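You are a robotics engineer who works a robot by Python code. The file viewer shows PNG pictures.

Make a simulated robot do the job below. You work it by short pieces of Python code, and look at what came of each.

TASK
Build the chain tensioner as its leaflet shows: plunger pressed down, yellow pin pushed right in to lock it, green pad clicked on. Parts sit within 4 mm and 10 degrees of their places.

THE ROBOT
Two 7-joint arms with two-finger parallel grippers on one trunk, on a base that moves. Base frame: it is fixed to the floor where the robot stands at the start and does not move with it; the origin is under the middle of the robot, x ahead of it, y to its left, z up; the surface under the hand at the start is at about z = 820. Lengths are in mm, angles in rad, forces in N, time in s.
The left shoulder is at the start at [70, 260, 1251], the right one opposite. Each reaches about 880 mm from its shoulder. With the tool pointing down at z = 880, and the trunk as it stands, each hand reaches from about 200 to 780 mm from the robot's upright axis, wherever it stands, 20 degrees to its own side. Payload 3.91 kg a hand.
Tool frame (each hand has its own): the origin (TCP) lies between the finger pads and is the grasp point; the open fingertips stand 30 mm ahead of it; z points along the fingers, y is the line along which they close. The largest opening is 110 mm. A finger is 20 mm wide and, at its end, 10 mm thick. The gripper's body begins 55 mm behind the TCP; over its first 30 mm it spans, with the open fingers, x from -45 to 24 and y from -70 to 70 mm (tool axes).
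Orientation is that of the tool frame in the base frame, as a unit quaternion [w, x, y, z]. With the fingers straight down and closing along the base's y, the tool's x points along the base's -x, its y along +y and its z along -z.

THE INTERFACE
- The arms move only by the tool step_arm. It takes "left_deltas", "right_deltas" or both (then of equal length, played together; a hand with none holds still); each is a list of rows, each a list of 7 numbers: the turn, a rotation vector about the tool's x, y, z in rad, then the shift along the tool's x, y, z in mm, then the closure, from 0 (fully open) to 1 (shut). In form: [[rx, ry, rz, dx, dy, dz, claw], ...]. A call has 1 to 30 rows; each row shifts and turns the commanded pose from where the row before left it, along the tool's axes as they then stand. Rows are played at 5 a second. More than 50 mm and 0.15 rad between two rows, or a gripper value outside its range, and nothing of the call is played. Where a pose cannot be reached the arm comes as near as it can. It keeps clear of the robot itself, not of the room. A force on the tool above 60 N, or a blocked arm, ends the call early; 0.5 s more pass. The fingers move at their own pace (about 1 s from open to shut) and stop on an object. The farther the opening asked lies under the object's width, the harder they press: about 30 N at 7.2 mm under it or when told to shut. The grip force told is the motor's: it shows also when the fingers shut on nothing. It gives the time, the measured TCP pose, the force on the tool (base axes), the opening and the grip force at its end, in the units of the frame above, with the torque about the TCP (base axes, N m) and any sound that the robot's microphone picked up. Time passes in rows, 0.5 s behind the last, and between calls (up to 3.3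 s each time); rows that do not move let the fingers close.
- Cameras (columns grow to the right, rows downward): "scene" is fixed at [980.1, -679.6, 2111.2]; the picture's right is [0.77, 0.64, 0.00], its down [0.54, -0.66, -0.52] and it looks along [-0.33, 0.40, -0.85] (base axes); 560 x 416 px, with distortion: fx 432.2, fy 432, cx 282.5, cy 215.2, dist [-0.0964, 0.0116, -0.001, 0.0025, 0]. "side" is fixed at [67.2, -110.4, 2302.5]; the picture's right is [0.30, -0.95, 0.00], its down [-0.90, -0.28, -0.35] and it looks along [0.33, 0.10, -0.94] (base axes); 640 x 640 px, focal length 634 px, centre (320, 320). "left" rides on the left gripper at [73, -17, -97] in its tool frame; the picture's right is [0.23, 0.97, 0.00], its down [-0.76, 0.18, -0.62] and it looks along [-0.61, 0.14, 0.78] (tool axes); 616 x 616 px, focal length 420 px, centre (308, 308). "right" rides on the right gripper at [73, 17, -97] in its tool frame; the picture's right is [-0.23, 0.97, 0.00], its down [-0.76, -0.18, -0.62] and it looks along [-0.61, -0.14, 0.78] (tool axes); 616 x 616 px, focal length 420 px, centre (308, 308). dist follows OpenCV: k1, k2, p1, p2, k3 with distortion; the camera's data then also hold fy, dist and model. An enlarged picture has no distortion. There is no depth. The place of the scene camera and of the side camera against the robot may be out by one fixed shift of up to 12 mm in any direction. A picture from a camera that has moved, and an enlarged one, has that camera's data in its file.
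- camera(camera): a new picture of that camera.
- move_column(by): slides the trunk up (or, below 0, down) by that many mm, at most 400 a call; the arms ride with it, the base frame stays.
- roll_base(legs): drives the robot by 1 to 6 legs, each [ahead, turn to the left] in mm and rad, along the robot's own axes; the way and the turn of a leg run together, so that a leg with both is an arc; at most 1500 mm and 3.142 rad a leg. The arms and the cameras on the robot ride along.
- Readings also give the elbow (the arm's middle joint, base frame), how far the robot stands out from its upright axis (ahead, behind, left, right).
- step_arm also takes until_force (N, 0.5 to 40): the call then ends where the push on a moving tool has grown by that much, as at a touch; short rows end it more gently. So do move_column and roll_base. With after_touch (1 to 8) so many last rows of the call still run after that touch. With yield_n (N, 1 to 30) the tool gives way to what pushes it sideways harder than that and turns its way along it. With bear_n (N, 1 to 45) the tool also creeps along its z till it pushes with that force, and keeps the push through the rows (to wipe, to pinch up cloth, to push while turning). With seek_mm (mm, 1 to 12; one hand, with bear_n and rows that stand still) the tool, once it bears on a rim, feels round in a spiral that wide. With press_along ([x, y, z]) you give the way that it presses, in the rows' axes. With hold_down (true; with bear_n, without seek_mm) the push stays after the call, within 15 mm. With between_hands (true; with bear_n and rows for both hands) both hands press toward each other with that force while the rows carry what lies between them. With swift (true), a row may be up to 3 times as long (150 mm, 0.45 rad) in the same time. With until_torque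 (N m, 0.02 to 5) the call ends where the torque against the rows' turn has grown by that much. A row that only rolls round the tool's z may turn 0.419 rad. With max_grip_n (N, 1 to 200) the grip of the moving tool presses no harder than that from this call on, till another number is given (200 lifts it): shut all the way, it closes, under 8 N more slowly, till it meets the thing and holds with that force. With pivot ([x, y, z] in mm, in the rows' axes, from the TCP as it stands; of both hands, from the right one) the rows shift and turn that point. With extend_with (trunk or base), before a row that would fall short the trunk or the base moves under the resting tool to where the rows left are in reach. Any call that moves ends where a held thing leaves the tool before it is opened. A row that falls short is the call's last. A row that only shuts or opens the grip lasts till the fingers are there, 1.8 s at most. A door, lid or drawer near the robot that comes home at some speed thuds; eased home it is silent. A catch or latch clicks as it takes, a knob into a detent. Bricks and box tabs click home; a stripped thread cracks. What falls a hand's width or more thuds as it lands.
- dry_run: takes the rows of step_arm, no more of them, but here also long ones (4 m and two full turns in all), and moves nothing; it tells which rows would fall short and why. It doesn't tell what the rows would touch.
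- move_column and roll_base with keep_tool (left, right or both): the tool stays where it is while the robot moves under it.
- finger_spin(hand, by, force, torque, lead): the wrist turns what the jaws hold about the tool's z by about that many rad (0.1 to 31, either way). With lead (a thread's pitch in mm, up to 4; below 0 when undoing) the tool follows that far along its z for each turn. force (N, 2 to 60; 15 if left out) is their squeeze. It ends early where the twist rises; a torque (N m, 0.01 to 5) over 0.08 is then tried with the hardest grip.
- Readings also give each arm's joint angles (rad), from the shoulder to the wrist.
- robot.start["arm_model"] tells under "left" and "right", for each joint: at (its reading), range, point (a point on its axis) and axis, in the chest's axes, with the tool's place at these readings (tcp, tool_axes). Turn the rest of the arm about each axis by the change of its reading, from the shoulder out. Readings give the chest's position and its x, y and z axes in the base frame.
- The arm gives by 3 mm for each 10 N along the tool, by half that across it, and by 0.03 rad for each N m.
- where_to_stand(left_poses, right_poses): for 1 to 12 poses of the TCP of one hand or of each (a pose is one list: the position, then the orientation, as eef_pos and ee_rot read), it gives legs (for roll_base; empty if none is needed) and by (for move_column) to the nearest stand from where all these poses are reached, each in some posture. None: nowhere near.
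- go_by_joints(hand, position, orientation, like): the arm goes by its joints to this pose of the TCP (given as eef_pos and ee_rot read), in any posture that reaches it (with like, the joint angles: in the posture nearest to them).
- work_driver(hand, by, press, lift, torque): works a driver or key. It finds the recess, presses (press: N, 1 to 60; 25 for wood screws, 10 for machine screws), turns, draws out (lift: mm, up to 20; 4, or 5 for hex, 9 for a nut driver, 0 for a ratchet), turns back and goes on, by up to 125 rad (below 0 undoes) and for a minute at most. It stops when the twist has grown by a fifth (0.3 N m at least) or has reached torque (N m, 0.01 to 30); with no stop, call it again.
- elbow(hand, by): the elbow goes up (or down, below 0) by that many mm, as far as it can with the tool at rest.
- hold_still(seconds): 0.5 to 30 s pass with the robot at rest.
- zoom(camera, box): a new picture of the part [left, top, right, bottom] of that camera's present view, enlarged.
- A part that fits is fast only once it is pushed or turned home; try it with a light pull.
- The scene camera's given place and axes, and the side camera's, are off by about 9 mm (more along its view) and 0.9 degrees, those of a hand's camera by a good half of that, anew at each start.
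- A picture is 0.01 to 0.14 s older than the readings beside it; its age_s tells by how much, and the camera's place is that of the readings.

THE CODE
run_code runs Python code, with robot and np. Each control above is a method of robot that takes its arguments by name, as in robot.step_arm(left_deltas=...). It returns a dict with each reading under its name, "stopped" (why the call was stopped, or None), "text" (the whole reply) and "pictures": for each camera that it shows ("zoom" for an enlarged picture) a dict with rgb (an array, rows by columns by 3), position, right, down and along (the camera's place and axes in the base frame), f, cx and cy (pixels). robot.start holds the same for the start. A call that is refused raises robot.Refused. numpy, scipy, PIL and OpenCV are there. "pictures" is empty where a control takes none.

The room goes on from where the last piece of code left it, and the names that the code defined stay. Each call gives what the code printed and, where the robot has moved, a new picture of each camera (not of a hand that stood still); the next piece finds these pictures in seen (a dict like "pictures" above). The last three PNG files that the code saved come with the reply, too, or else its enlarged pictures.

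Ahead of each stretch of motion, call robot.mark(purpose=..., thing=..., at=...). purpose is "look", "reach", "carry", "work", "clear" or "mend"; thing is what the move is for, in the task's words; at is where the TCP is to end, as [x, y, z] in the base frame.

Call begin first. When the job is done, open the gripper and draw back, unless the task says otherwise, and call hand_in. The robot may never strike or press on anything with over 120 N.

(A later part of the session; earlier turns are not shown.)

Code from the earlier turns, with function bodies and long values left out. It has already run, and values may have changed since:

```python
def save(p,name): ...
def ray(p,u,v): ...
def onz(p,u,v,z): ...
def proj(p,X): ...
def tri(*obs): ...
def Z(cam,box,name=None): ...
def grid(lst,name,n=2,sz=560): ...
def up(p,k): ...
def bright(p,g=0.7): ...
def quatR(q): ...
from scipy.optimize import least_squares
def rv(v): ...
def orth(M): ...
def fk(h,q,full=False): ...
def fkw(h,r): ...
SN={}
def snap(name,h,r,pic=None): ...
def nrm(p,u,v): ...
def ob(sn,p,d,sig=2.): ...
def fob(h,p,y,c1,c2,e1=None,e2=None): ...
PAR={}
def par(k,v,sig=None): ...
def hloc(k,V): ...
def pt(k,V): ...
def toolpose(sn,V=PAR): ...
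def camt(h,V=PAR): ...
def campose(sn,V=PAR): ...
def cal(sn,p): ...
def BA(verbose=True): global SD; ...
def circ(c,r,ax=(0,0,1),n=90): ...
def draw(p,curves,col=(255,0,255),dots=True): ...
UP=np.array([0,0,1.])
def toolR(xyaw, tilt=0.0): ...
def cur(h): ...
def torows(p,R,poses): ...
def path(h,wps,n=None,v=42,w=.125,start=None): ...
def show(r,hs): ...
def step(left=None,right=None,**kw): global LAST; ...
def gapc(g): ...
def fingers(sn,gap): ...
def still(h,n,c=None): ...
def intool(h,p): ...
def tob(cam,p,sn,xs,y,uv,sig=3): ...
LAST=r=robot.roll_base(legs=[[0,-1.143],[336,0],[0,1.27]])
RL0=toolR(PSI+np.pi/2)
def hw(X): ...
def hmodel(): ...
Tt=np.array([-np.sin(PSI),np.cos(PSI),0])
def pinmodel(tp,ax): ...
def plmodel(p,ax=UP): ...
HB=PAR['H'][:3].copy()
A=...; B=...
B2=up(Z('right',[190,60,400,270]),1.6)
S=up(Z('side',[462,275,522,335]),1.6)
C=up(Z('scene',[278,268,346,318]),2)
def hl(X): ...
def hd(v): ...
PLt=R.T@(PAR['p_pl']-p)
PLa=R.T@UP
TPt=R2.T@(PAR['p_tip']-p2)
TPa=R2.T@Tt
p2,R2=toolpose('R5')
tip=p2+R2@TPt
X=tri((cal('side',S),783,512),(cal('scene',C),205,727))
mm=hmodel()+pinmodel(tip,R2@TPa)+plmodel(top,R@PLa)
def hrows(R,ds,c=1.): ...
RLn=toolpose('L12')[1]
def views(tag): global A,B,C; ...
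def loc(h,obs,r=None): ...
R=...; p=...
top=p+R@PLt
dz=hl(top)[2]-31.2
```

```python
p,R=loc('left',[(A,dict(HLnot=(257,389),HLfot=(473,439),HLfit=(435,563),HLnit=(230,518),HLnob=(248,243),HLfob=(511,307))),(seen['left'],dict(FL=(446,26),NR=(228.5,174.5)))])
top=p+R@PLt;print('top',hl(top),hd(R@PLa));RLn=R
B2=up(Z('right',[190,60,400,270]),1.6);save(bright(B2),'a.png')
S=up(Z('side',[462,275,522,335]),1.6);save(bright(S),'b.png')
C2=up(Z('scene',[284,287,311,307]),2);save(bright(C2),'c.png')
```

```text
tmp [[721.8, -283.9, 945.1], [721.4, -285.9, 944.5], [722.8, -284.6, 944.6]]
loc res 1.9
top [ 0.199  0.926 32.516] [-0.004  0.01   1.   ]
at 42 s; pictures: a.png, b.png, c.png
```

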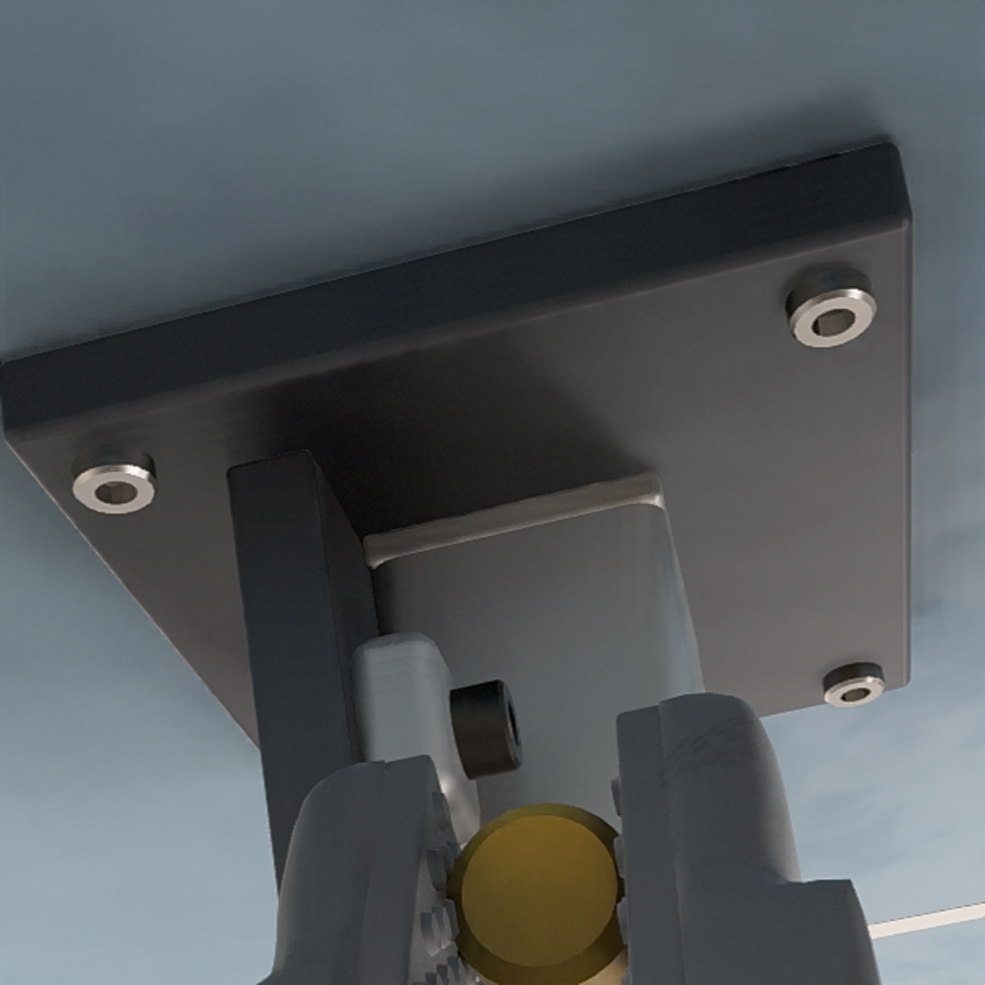

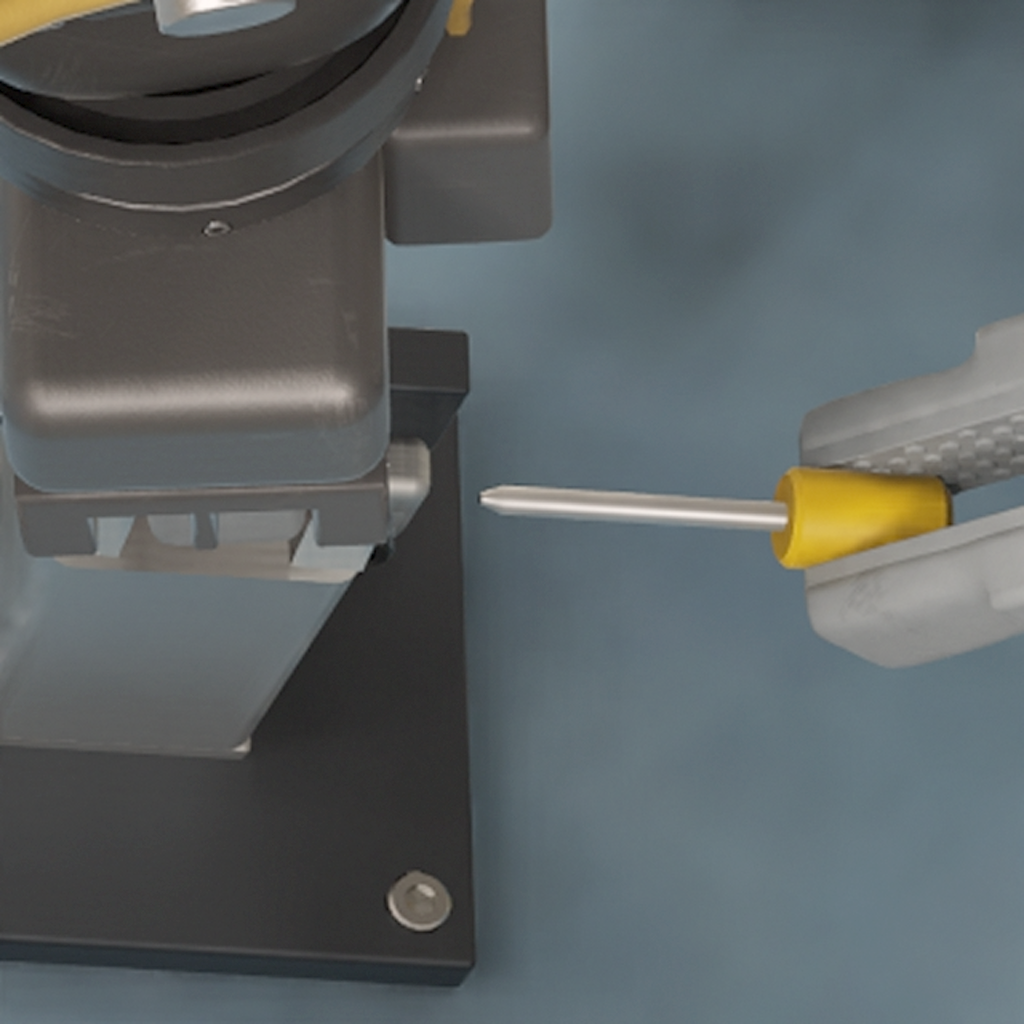

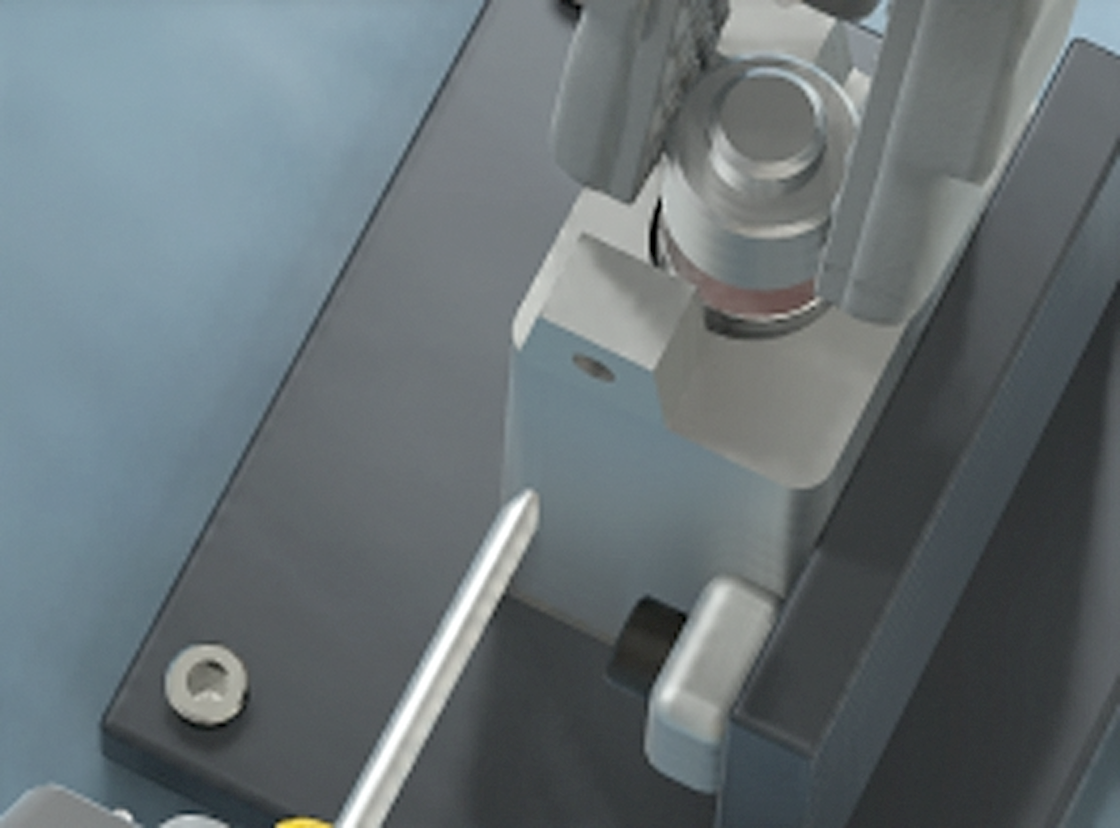

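```python
p2,R2=loc('right',[(B2,dict(FR=(115,492),NR=(833,322),NL=(855,693))),(B,dict(HRfob=(463,363)))])
tip=p2+R2@TPt;print('tip',hl(tip),hd(R2@TPa));RRn=R2
X=tri((cal('side',S),481,499),(cal('scene',C2),531,492));print('tip by fixed',hl(X[0]),X[1],proj(cal('scene',C2),pt('HRho',PAR)))
def calp(h,p,R,pic):
    Rc,tc=camt(h);M=R@Rc;return dict(pic,position=p+R@tc,right=M[:,0],down=M[:,1],along=M[:,2])
G=calp('right',p2,R2,up(Z('right',[280,280,360,360]),1.6))
save(draw(bright(G),hmodel()+[circ(top,4.7),circ(top-UP*20.3,9.9),circ(top-UP*28.5,9.9),circ(top-UP*28.2,5,n=40)]),'a.png')
```

```text
tmp [[742.4, -399.8, 922.5], [741.4, -400.3, 922.5], [743.0, -399.1, 922.1]]
loc res 0.9
tip [ -7.436 -37.465   7.158] [-0.  1.  0.]
tip by fixed [ -7.071 -36.993   7.278] [0.1, 0.1] [594.125 367.543]
at 42 s; pictures: a.png
```

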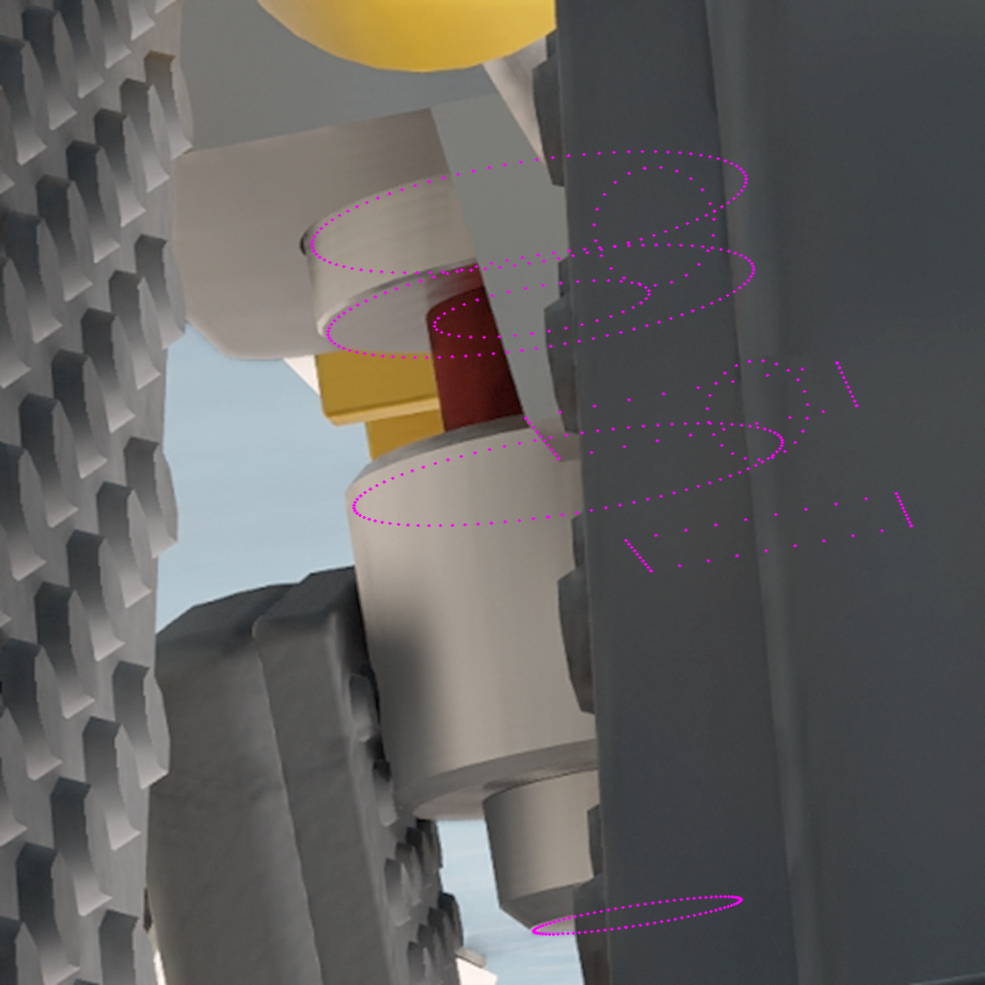

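```python
robot.mark(purpose="work",thing="yellow pin",at=[float(x) for x in p2+Tt*57])
Rr_=hrows(RRn,[(-.1,2.5,-.3),(-.05,4,-.2),(0,4,0),(0,3.5,0),(0,3,0),(0,3,0),(0,3,0)])
L=hrows(RLn,[(0,-.15,-.55),(0,-.15,-.55)]+[(0,0,0)]*5)
r=step(left=L,right=Rr_,until_force=5)
views('');C2=up(Z('scene',[284,287,311,307]),2);save(bright(C2),'c.png')
```

```text
t 44.0 stopped: None
left [721.9, -284.0, 944.6] fk [ 722.1 -285.1  944.4] F [-0.7, 0.5, 5.6] T [0.01, 0.08, 0.04] gap 19.1 30.1 q [1.648, -0.037, -1.937, 1.176, -0.986, 0.257, 1.421]
right [737.0, -377.2, 922.2] fk [ 735.7 -377.7  921.9] F [0.5, 0.5, 0.3] T [-0.01, 0.01, -0.02] gap 12.4 29.9 q [1.588, 0.489, -2.08, 1.356, -0.522, 0.585, 0.969]
  > left joints allow a turn about the tool's z of: [4.887, -1.92]
  > right joints allow a turn about the tool's z of: [2.443, -4.189]
at 44 s; pictures: scene, right, side, a.png, b.png, c.png
```

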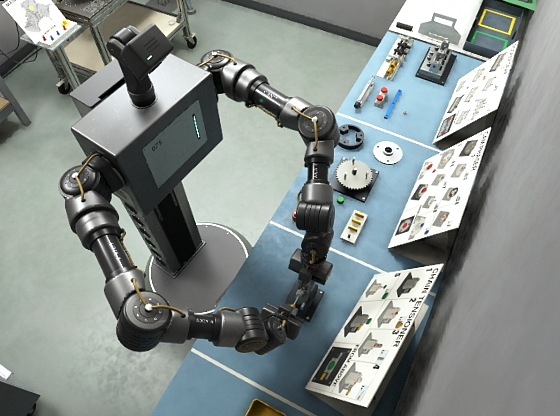

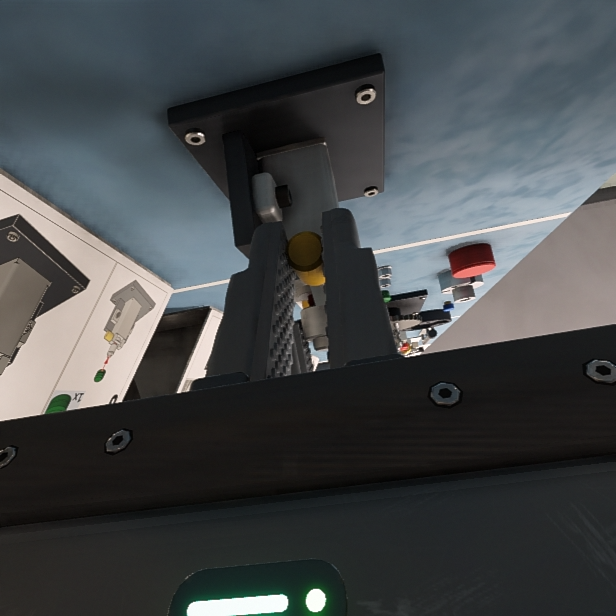

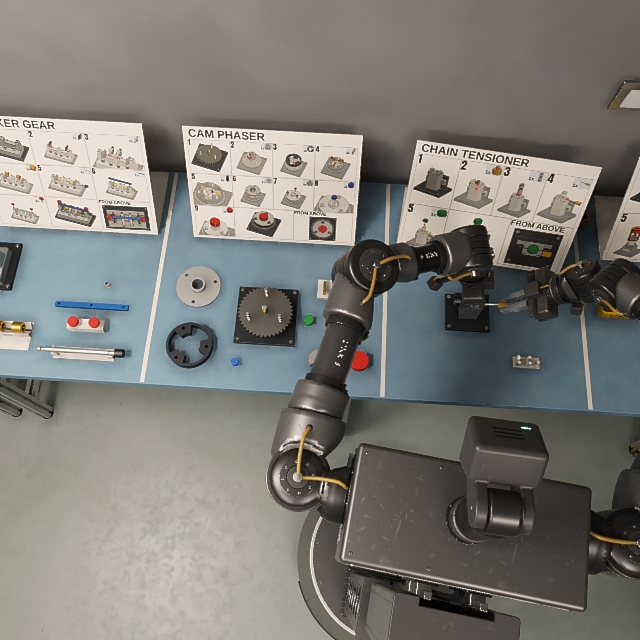

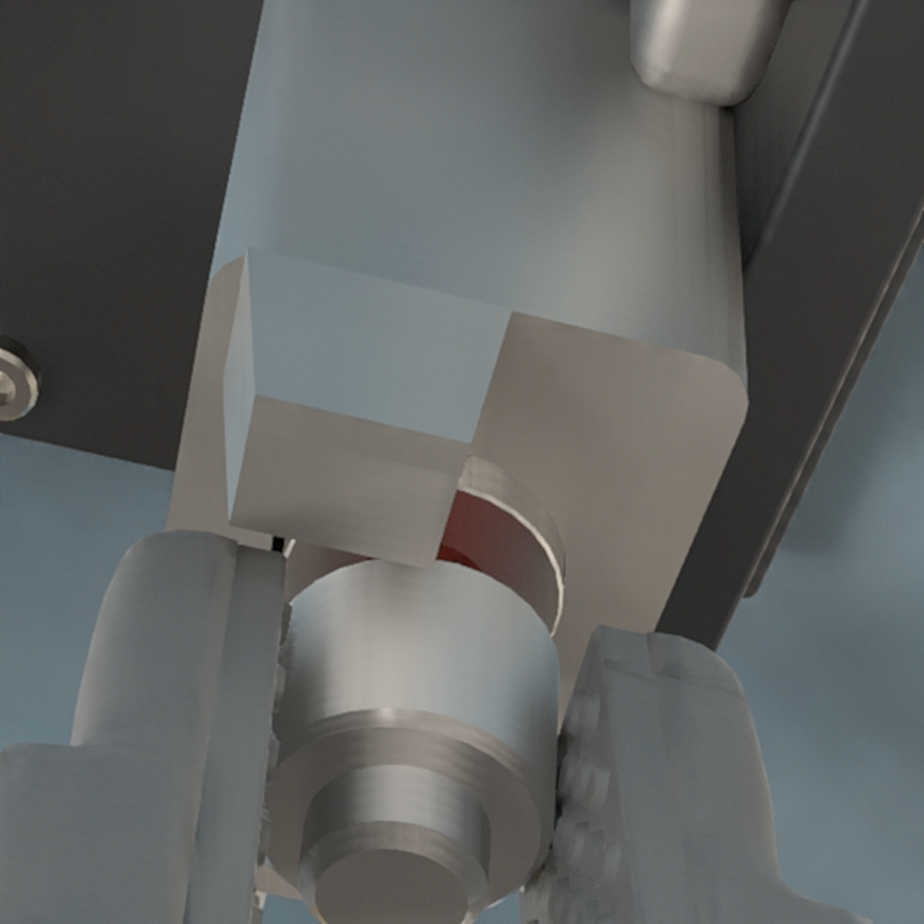

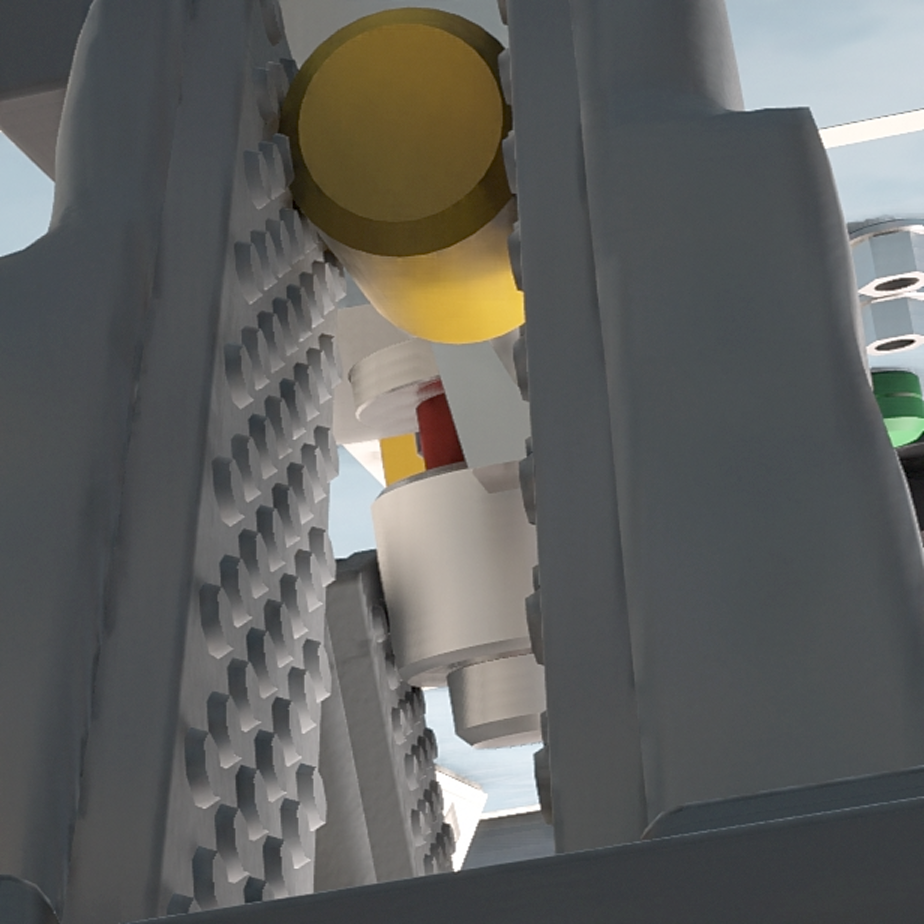

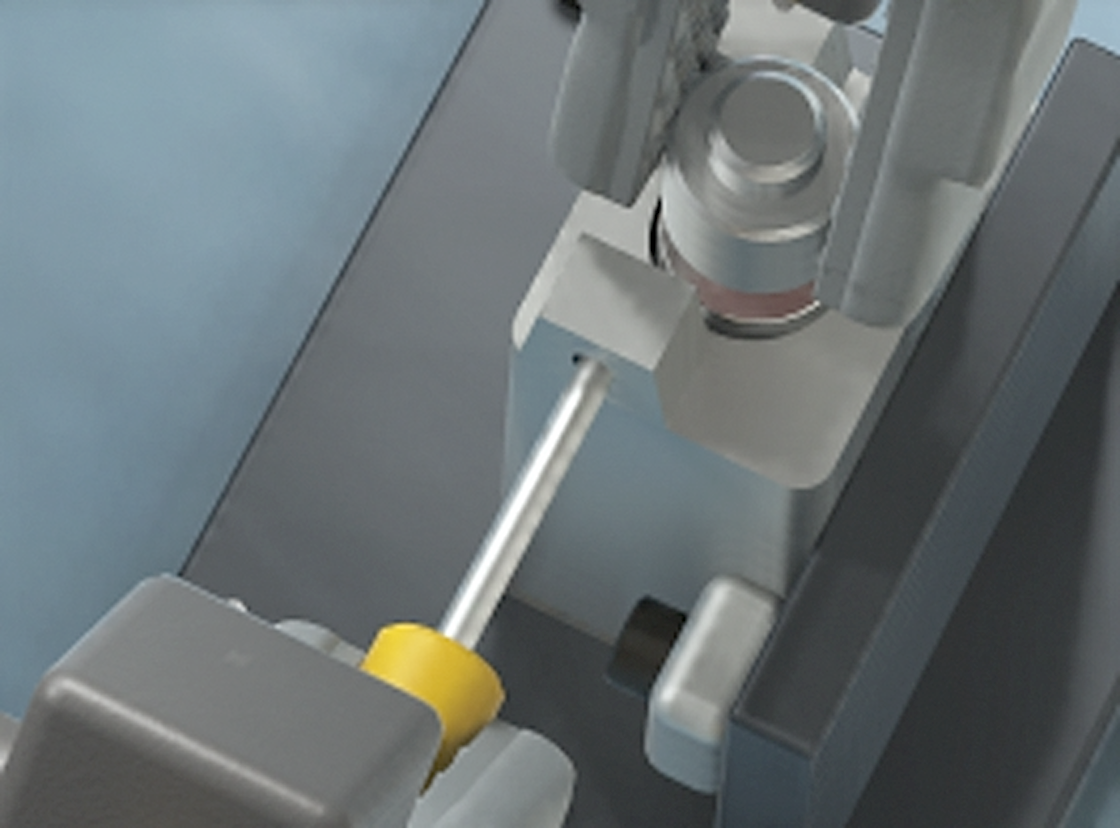

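```python
Rr_=hrows(RRn,[(-.25,3,0),(0,4,0),(0,4,0),(0,4,0),(0,4,0),(0,4,0),(0,3,0),(0,3,0),(0,2.5,0),(0,2,0),(0,1.5,0),(0,1.5,0)])
L=hrows(RLn,[(0,0,-.5)]+[(0,0,0)]*11)
r=step(left=L,right=Rr_,until_force=10)
views('');C2=up(Z('scene',[284,287,311,307]),2);save(bright(C2),'c.png')
S=up(Z('side',[462,275,522,335]),1.6);save(bright(S),'a.png')
```

```text
t 46.7 stopped: None
left [721.9, -284.4, 944.6] fk [ 722.6 -284.8  944. ] F [-1.3, 1.0, 5.3] T [0.02, 0.11, 0.0] gap 19.1 30.3 q [1.648, -0.037, -1.937, 1.176, -0.988, 0.257, 1.421]
right [728.7, -343.1, 922.4] fk [ 728.6 -345.   921.3] F [1.6, -5.1, 0.8] T [0.0, -0.04, -0.09] gap 12.4 30.3 q [1.573, 0.443, -2.044, 1.375, -0.531, 0.524, 1.014]
  > left joints allow a turn about the tool's z of: [4.887, -1.92]
  > right joints allow a turn about the tool's z of: [2.443, -4.363]
at 47 s; pictures: scene, right, side, b.png, c.png, a.png
```

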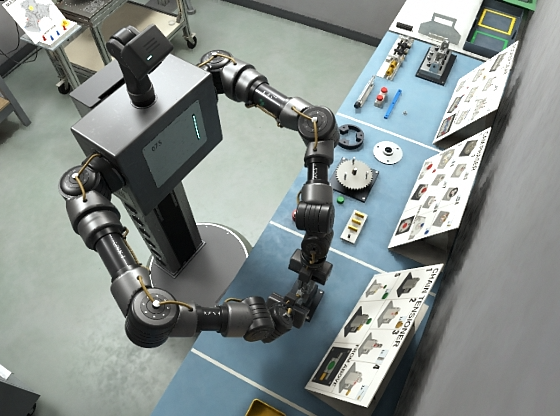

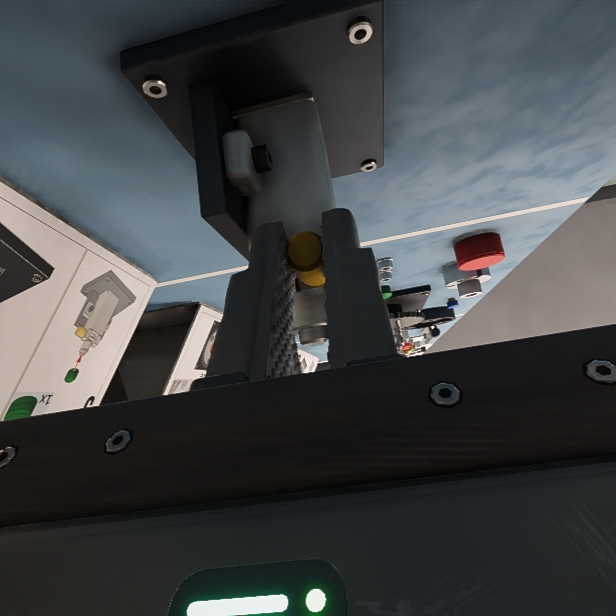

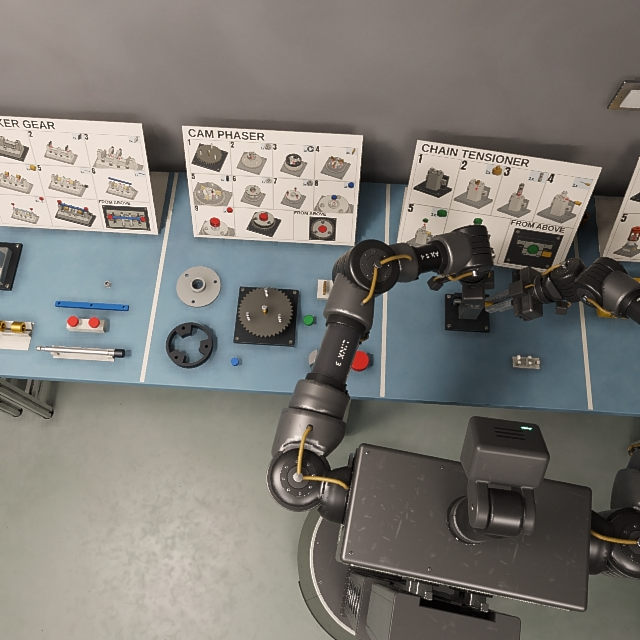

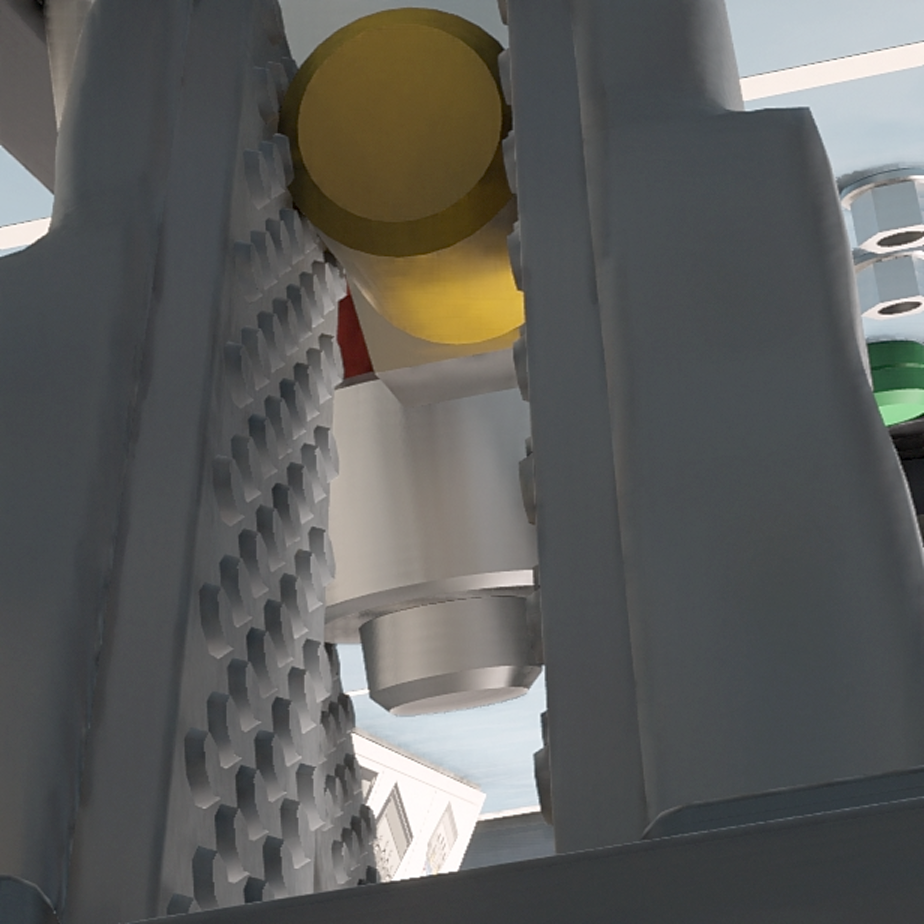

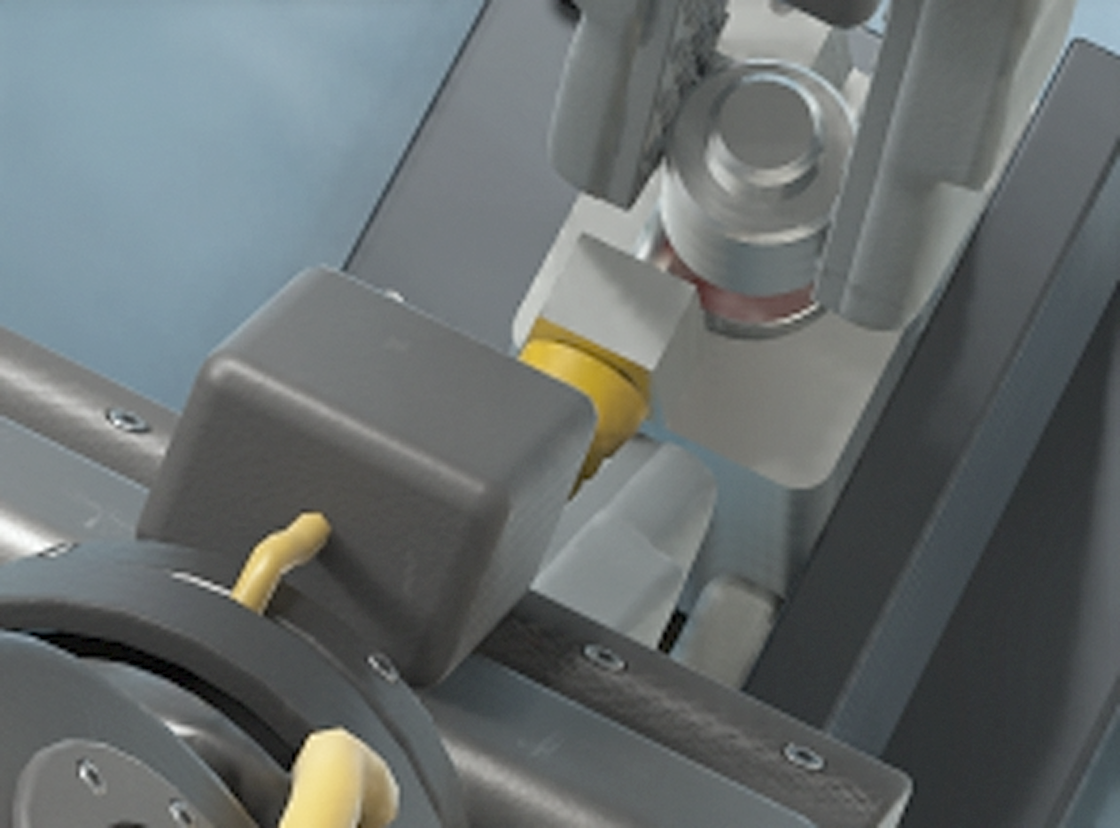

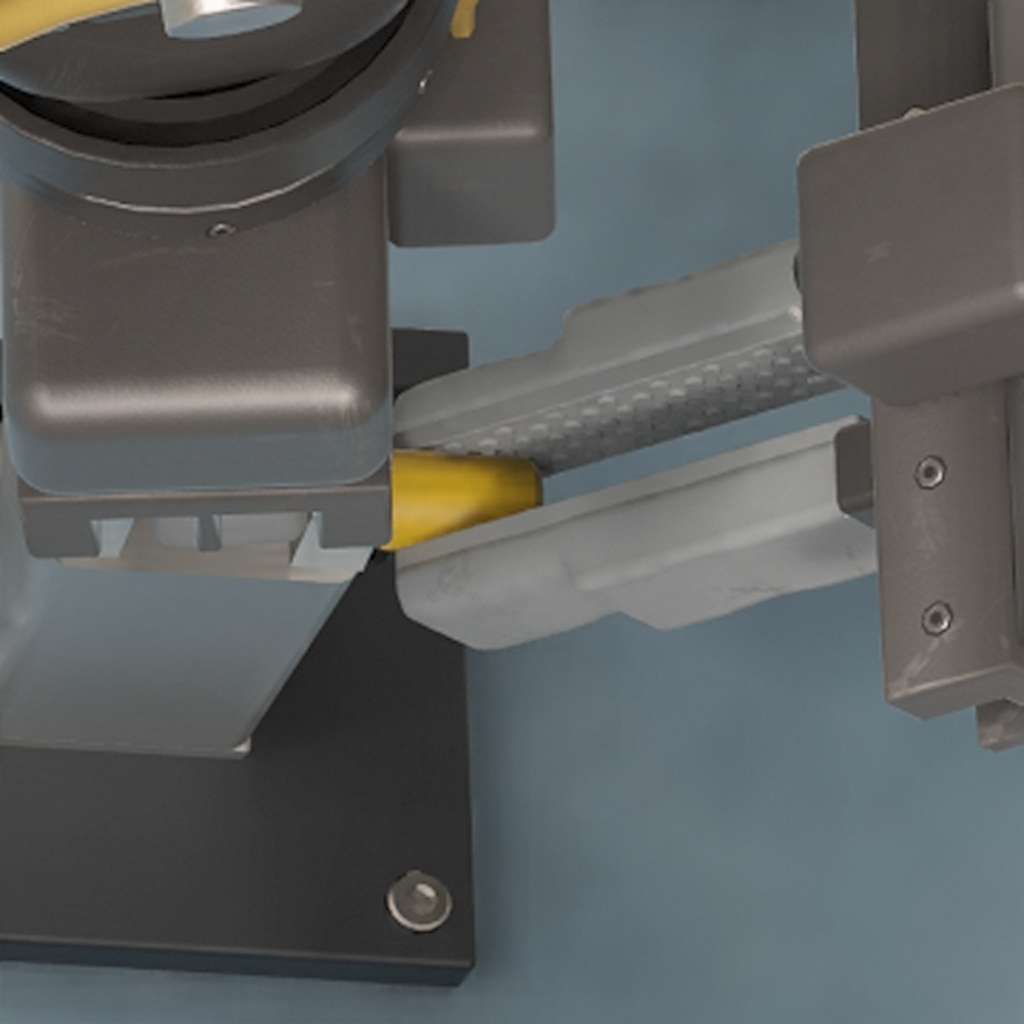

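```python
p2,R2=loc('right',[(seen['right'],dict(FR=(154.5,89),NR=(361,33),NL=(368.5,166.5))),(B,dict(HRfot=(375,372),HRfit=(404,406)))])
tip=p2+R2@TPt;print('tip',hl(tip),'root',hl(tip-42*R2@TPa),hd(R2@TPa));RRn=R2
print(hl(onz(cal('side',S),543,490,HB[2]+9)))
save(bright(A),'a.png')
```

```text
tmp [[728.7, -343.1, 922.4], [728.6, -345.0, 921.3], [729.7, -343.6, 922.4]]
loc res 1.8
tip [-7.607 19.893  6.214] root [ -7.774 -22.107   6.278] [ 0.004  1.    -0.002]
[ -5.821 -45.211   8.846]
at 47 s; pictures: a.png
```

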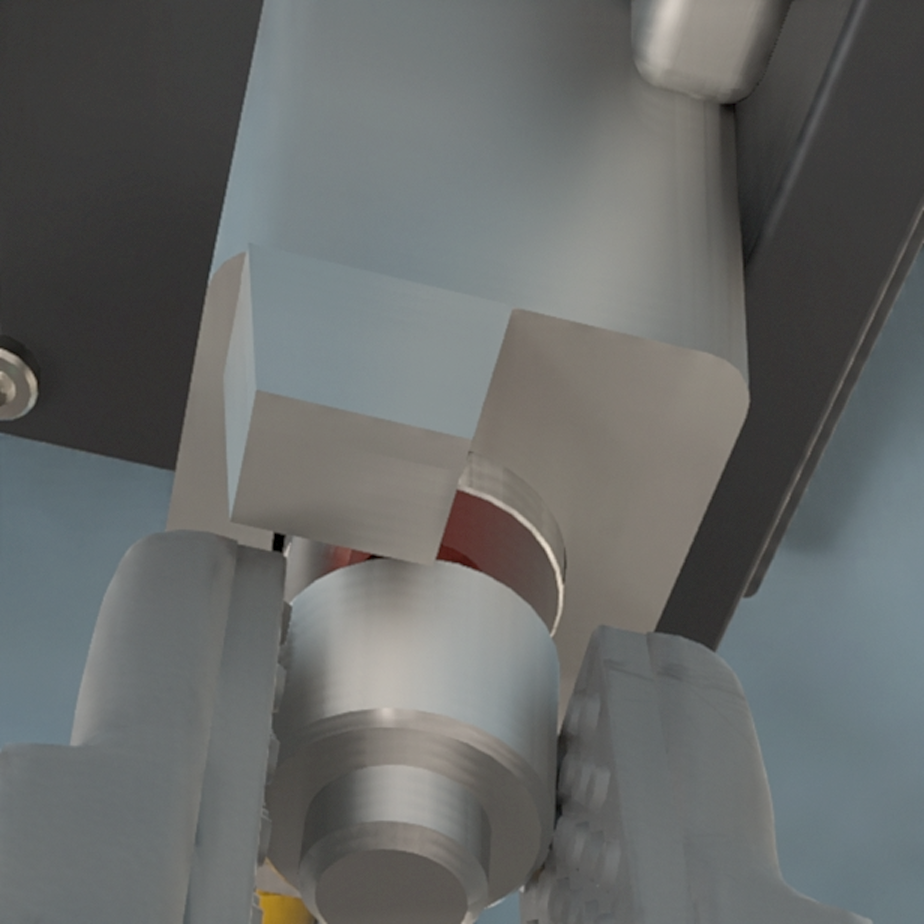

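```python
robot.mark(purpose="clear",thing="plunger and yellow pin",at=[float(x) for x in p+UP*60+Tt*12])
r=step(left=hrows(RLn,[(0,-.2,1.2),(0,0,1.2)])+hrows(RLn,[(0,0,0),(0,0,0)],gapc(32)),right=hrows(RRn,[(0,0,0),(0,-.4,0),(0,-.4,0)])+hrows(RRn,[(0,0,0)],gapc(24)))
if r['left_finger_gap']>28 and r['right_finger_gap']>20:
    L=hrows(RLn,[(0,0,5),(0,0,12),(0,2,18),(0,6,16),(0,8,9)],gapc(32))
    Rr_=hrows(RRn,[(0,-5,1),(0,-12,3),(0,-18,5)],gapc(24))+hrows(RRn,[(0,-16,4),(0,-9,2)],gapc(50))
    r=step(left=L,right=Rr_)
A=up(Z('left',[230,60,410,240]),1.5);B=up(Z('right',[240,210,390,360]),1.5);C2=up(Z('scene',[284,280,318,305]),2)
save(bright(A),'a.png');save(bright(B),'b.png');save(bright(C2),'c.png')
```

```text
t 48.5 stopped: None
left [723.4, -283.7, 943.9] fk [ 722.4 -282.3  943.1] F [0.6, 0.5, -0.1] T [0.0, -0.03, -0.03] gap 31.8 0.0 q [1.648, -0.038, -1.937, 1.175, -0.99, 0.257, 1.421]
right [728.5, -342.3, 922.7] fk [ 728.4 -340.1  921.7] F [0.3, -0.4, 0.0] T [0.02, 0.03, 0.01] gap 23.4 0.1 q [1.573, 0.438, -2.042, 1.37, -0.531, 0.531, 1.012]
  > left joints allow a turn about the tool's z of: [4.887, -1.92]
  > right joints allow a turn about the tool's z of: [2.443, -4.363]
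t 50.0 stopped: None
left [717.3, -267.5, 1003.4] fk [ 717.3 -268.  1004. ] F [0.1, 0.1, -1.0] T [0.02, -0.05, 0.01] gap 31.8 0.0 q [1.747, 0.026, -1.868, 1.272, -1.07, 0.295, 1.45]
right [742.2, -397.9, 937.0] fk [ 742.  -400.1  937.9] F [-0.3, -0.1, -0.3] T [-0.01, -0.02, 0.01] gap 50.5 0.0 q [1.63, 0.529, -2.098, 1.363, -0.536, 0.628, 0.953]
  > left joints allow a turn about the tool's z of: [4.887, -1.745]
  > right joints allow a turn about the tool's z of: [2.443, -4.189]
at 50 s; pictures: scene, right, left, side, a.png, b.png, c.png
```

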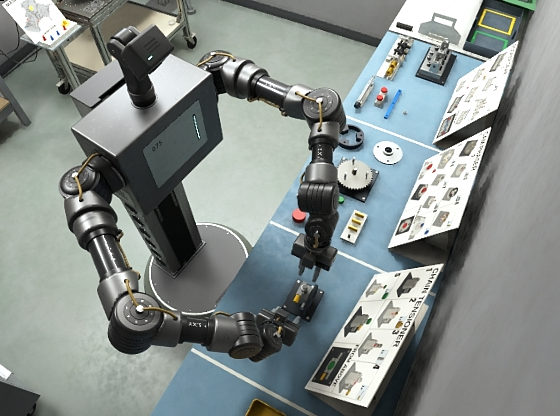

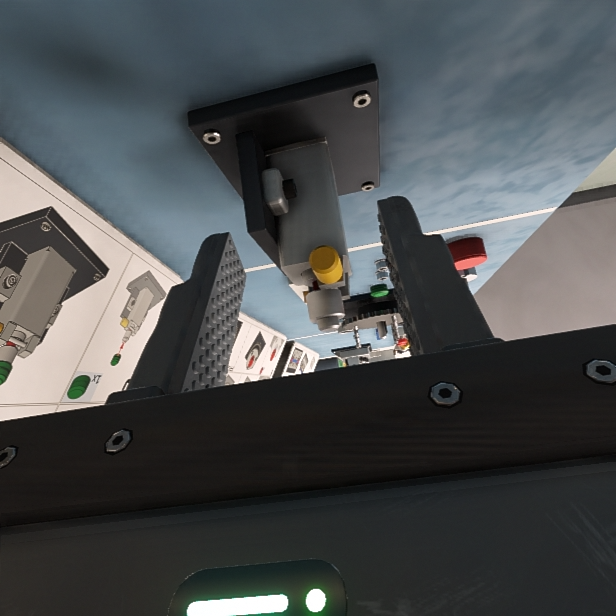

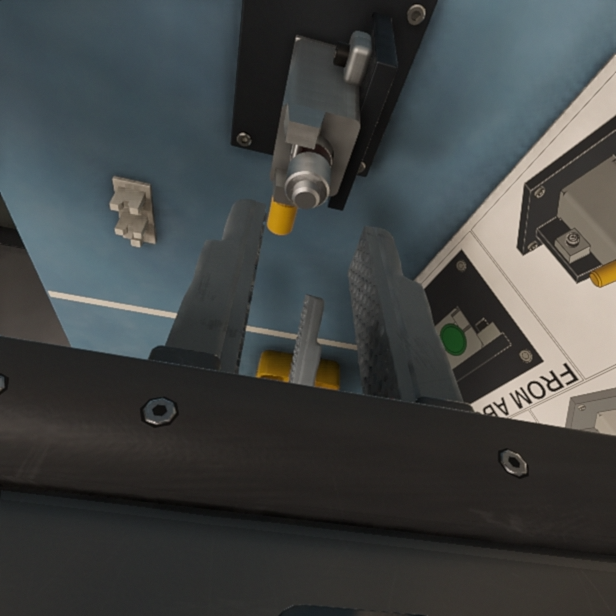

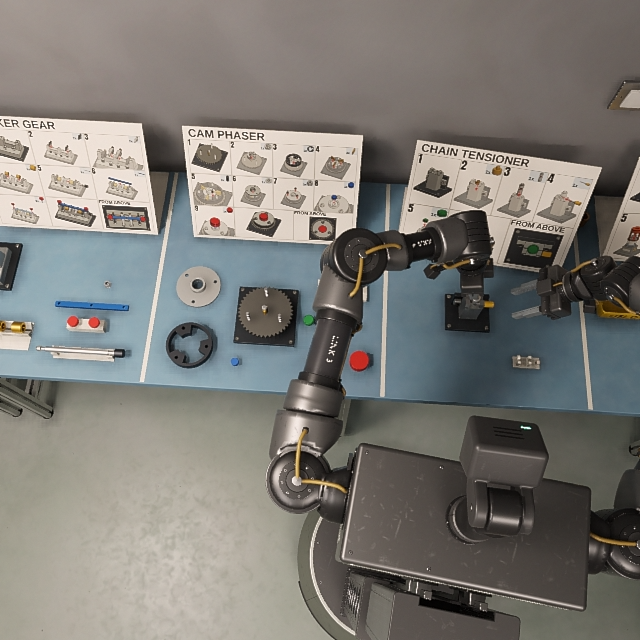

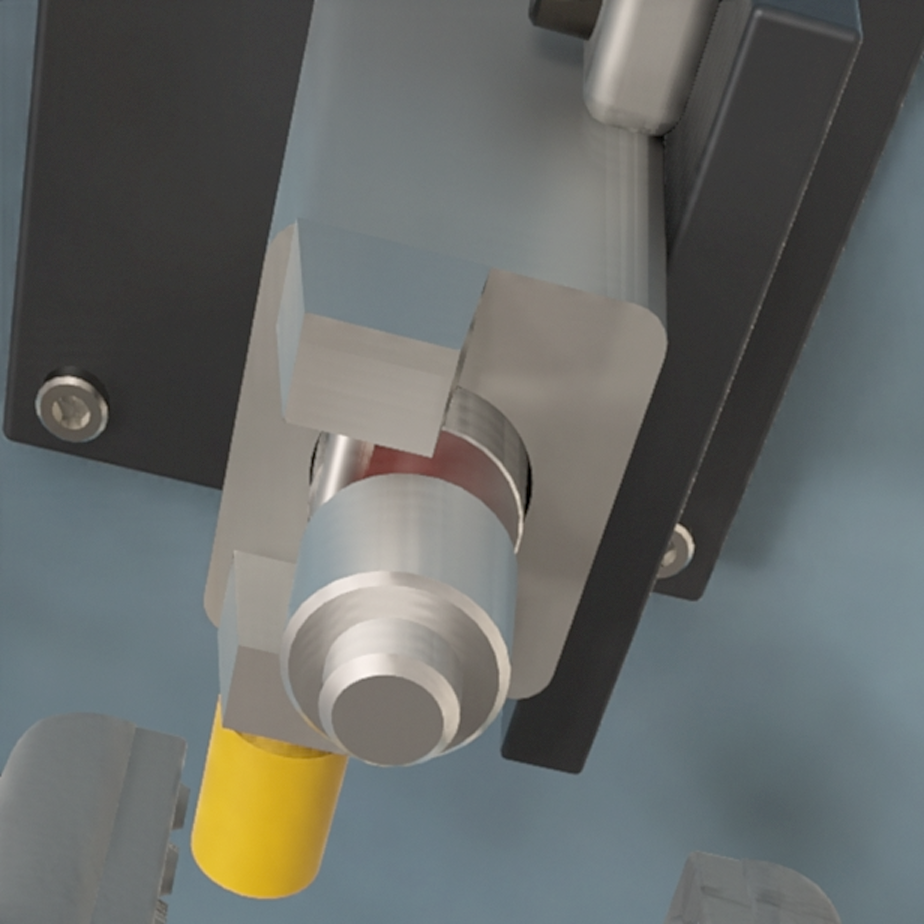

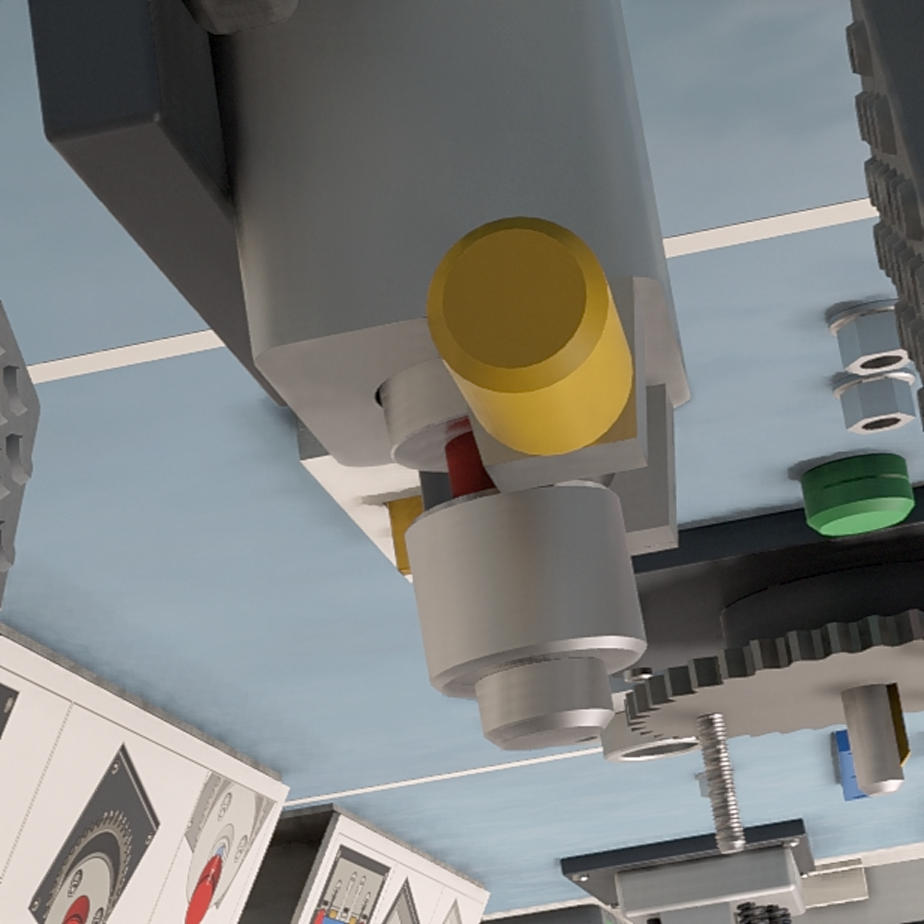

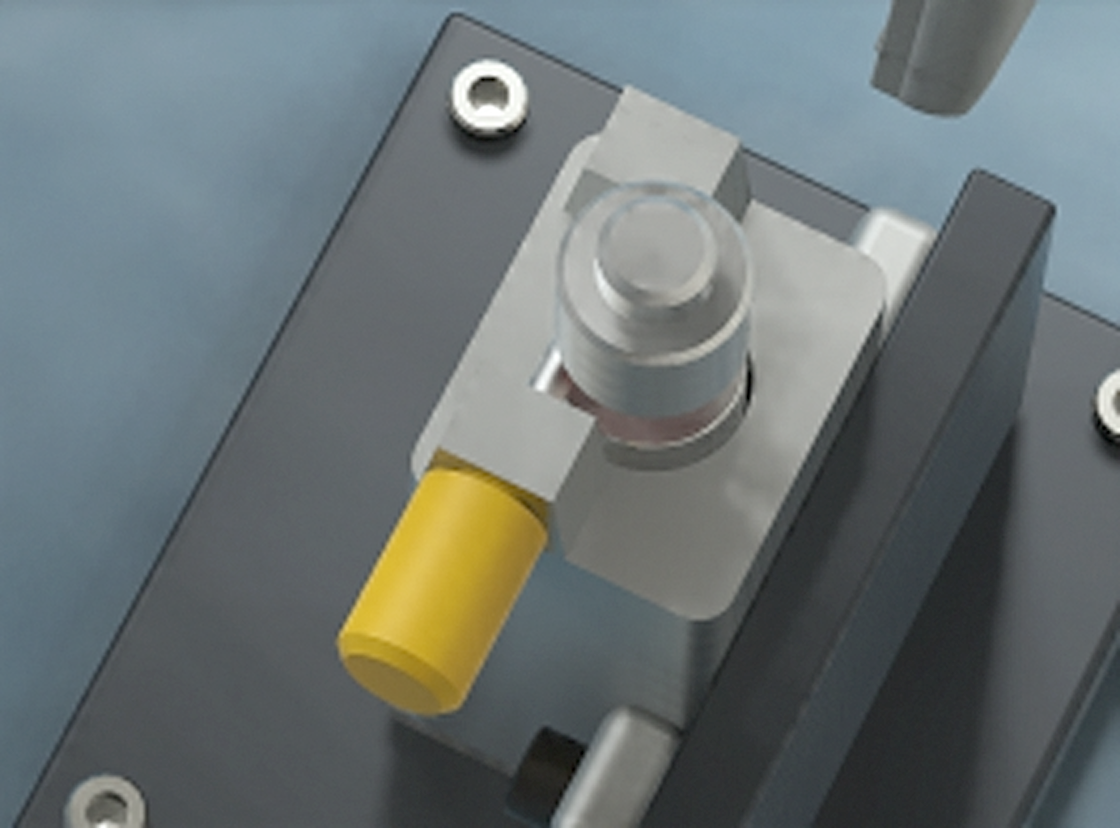

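```python
snap('L13','left',r,A);snap('R6','right',r,B)
ob('L13',A,dict(HLnot=(304,313),HLfot=(461,351),HLfit=(433,457),HLnit=(284,419),HLnob=(299,218),HLfob=(491,267),HRnot=(222,726),HRnit=(238,645),HRnib=(234,551),NR=(70,411),knob=(388,719)),2)
ob('L13',seen['left'],dict(FL=(416.5,15)),.8)
ob('R6',seen['right'],dict(FR=(211.5,138),NR=(362.5,101),NL=(367,187.5)),.8)
ob('R6',B,dict(HRnot=(638,436),HRnit=(647,466),HRfot=(482,464),HLnot=(679,547),HRnob=(633,277),pe2=(514,298),knob=(550,736)),2.5)
ob('scene',C2,dict(knob=(657,247)),3)
BA(False);print(hl(PAR['p_knob']),PAR['p_pad'])
g=PAR['p_pad'].copy();tgt=np.array([g[0],g[1],852.0]);p,R=toolpose('L13')
robot.mark(purpose="reach",thing="green pad",at=[float(x) for x in tgt])
L=path('left',[(tgt+UP*105-Tt*25,RL0,gapc(40)),(tgt+UP*35,None,None),(tgt,None,None)],v=34,start=(p,R))
t=robot.dry_run(left_deltas=L)['text'];print(len(L),t)
if t.startswith('every'):
    r=step(left=L)
    A=up(Z('left',[230,160,400,330]),1.5);snap('L14','left',r,A)
    save(draw(bright(cal('L14',A)),[circ(g,10),circ(g-UP*2,12.3),circ(g-UP*13,12.3)]),'a.png')
```

```text
L13 [[717.3, -267.5, 1003.4], [717.3, -268.0, 1004.0], [718.2, -268.0, 1003.4]]
R6 [[742.2, -397.9, 937.0], [742.0, -400.1, 937.9], [742.7, -400.3, 938.7]]
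cost 73.0 514
  big ('L9', 'Hbore')  [-0.7  2.8]
  big ('left', 'c') (-1, 16.9) [ 0.3 -2.9]
[-0.697 -0.205 33.879] [589.511  81.337 832.865]
16 every row is in reach
t 53.7 stopped: None
left [591.3, 79.4, 852.4] fk [590.1  80.2 850.7] F [-0.3, 0.2, -0.5] T [0.02, 0.02, 0.01] gap 40.9 0.2 q [1.613, 0.717, -2.154, 1.737, -1.019, -0.059, 1.122]
  > left joints allow a turn about the tool's z of: [4.189, -1.92]
L14 [[591.3, 79.4, 852.4], [590.1, 80.2, 850.7], [591.9, 78.9, 851.0]]
at 54 s; pictures: scene, left, side, a.png
```

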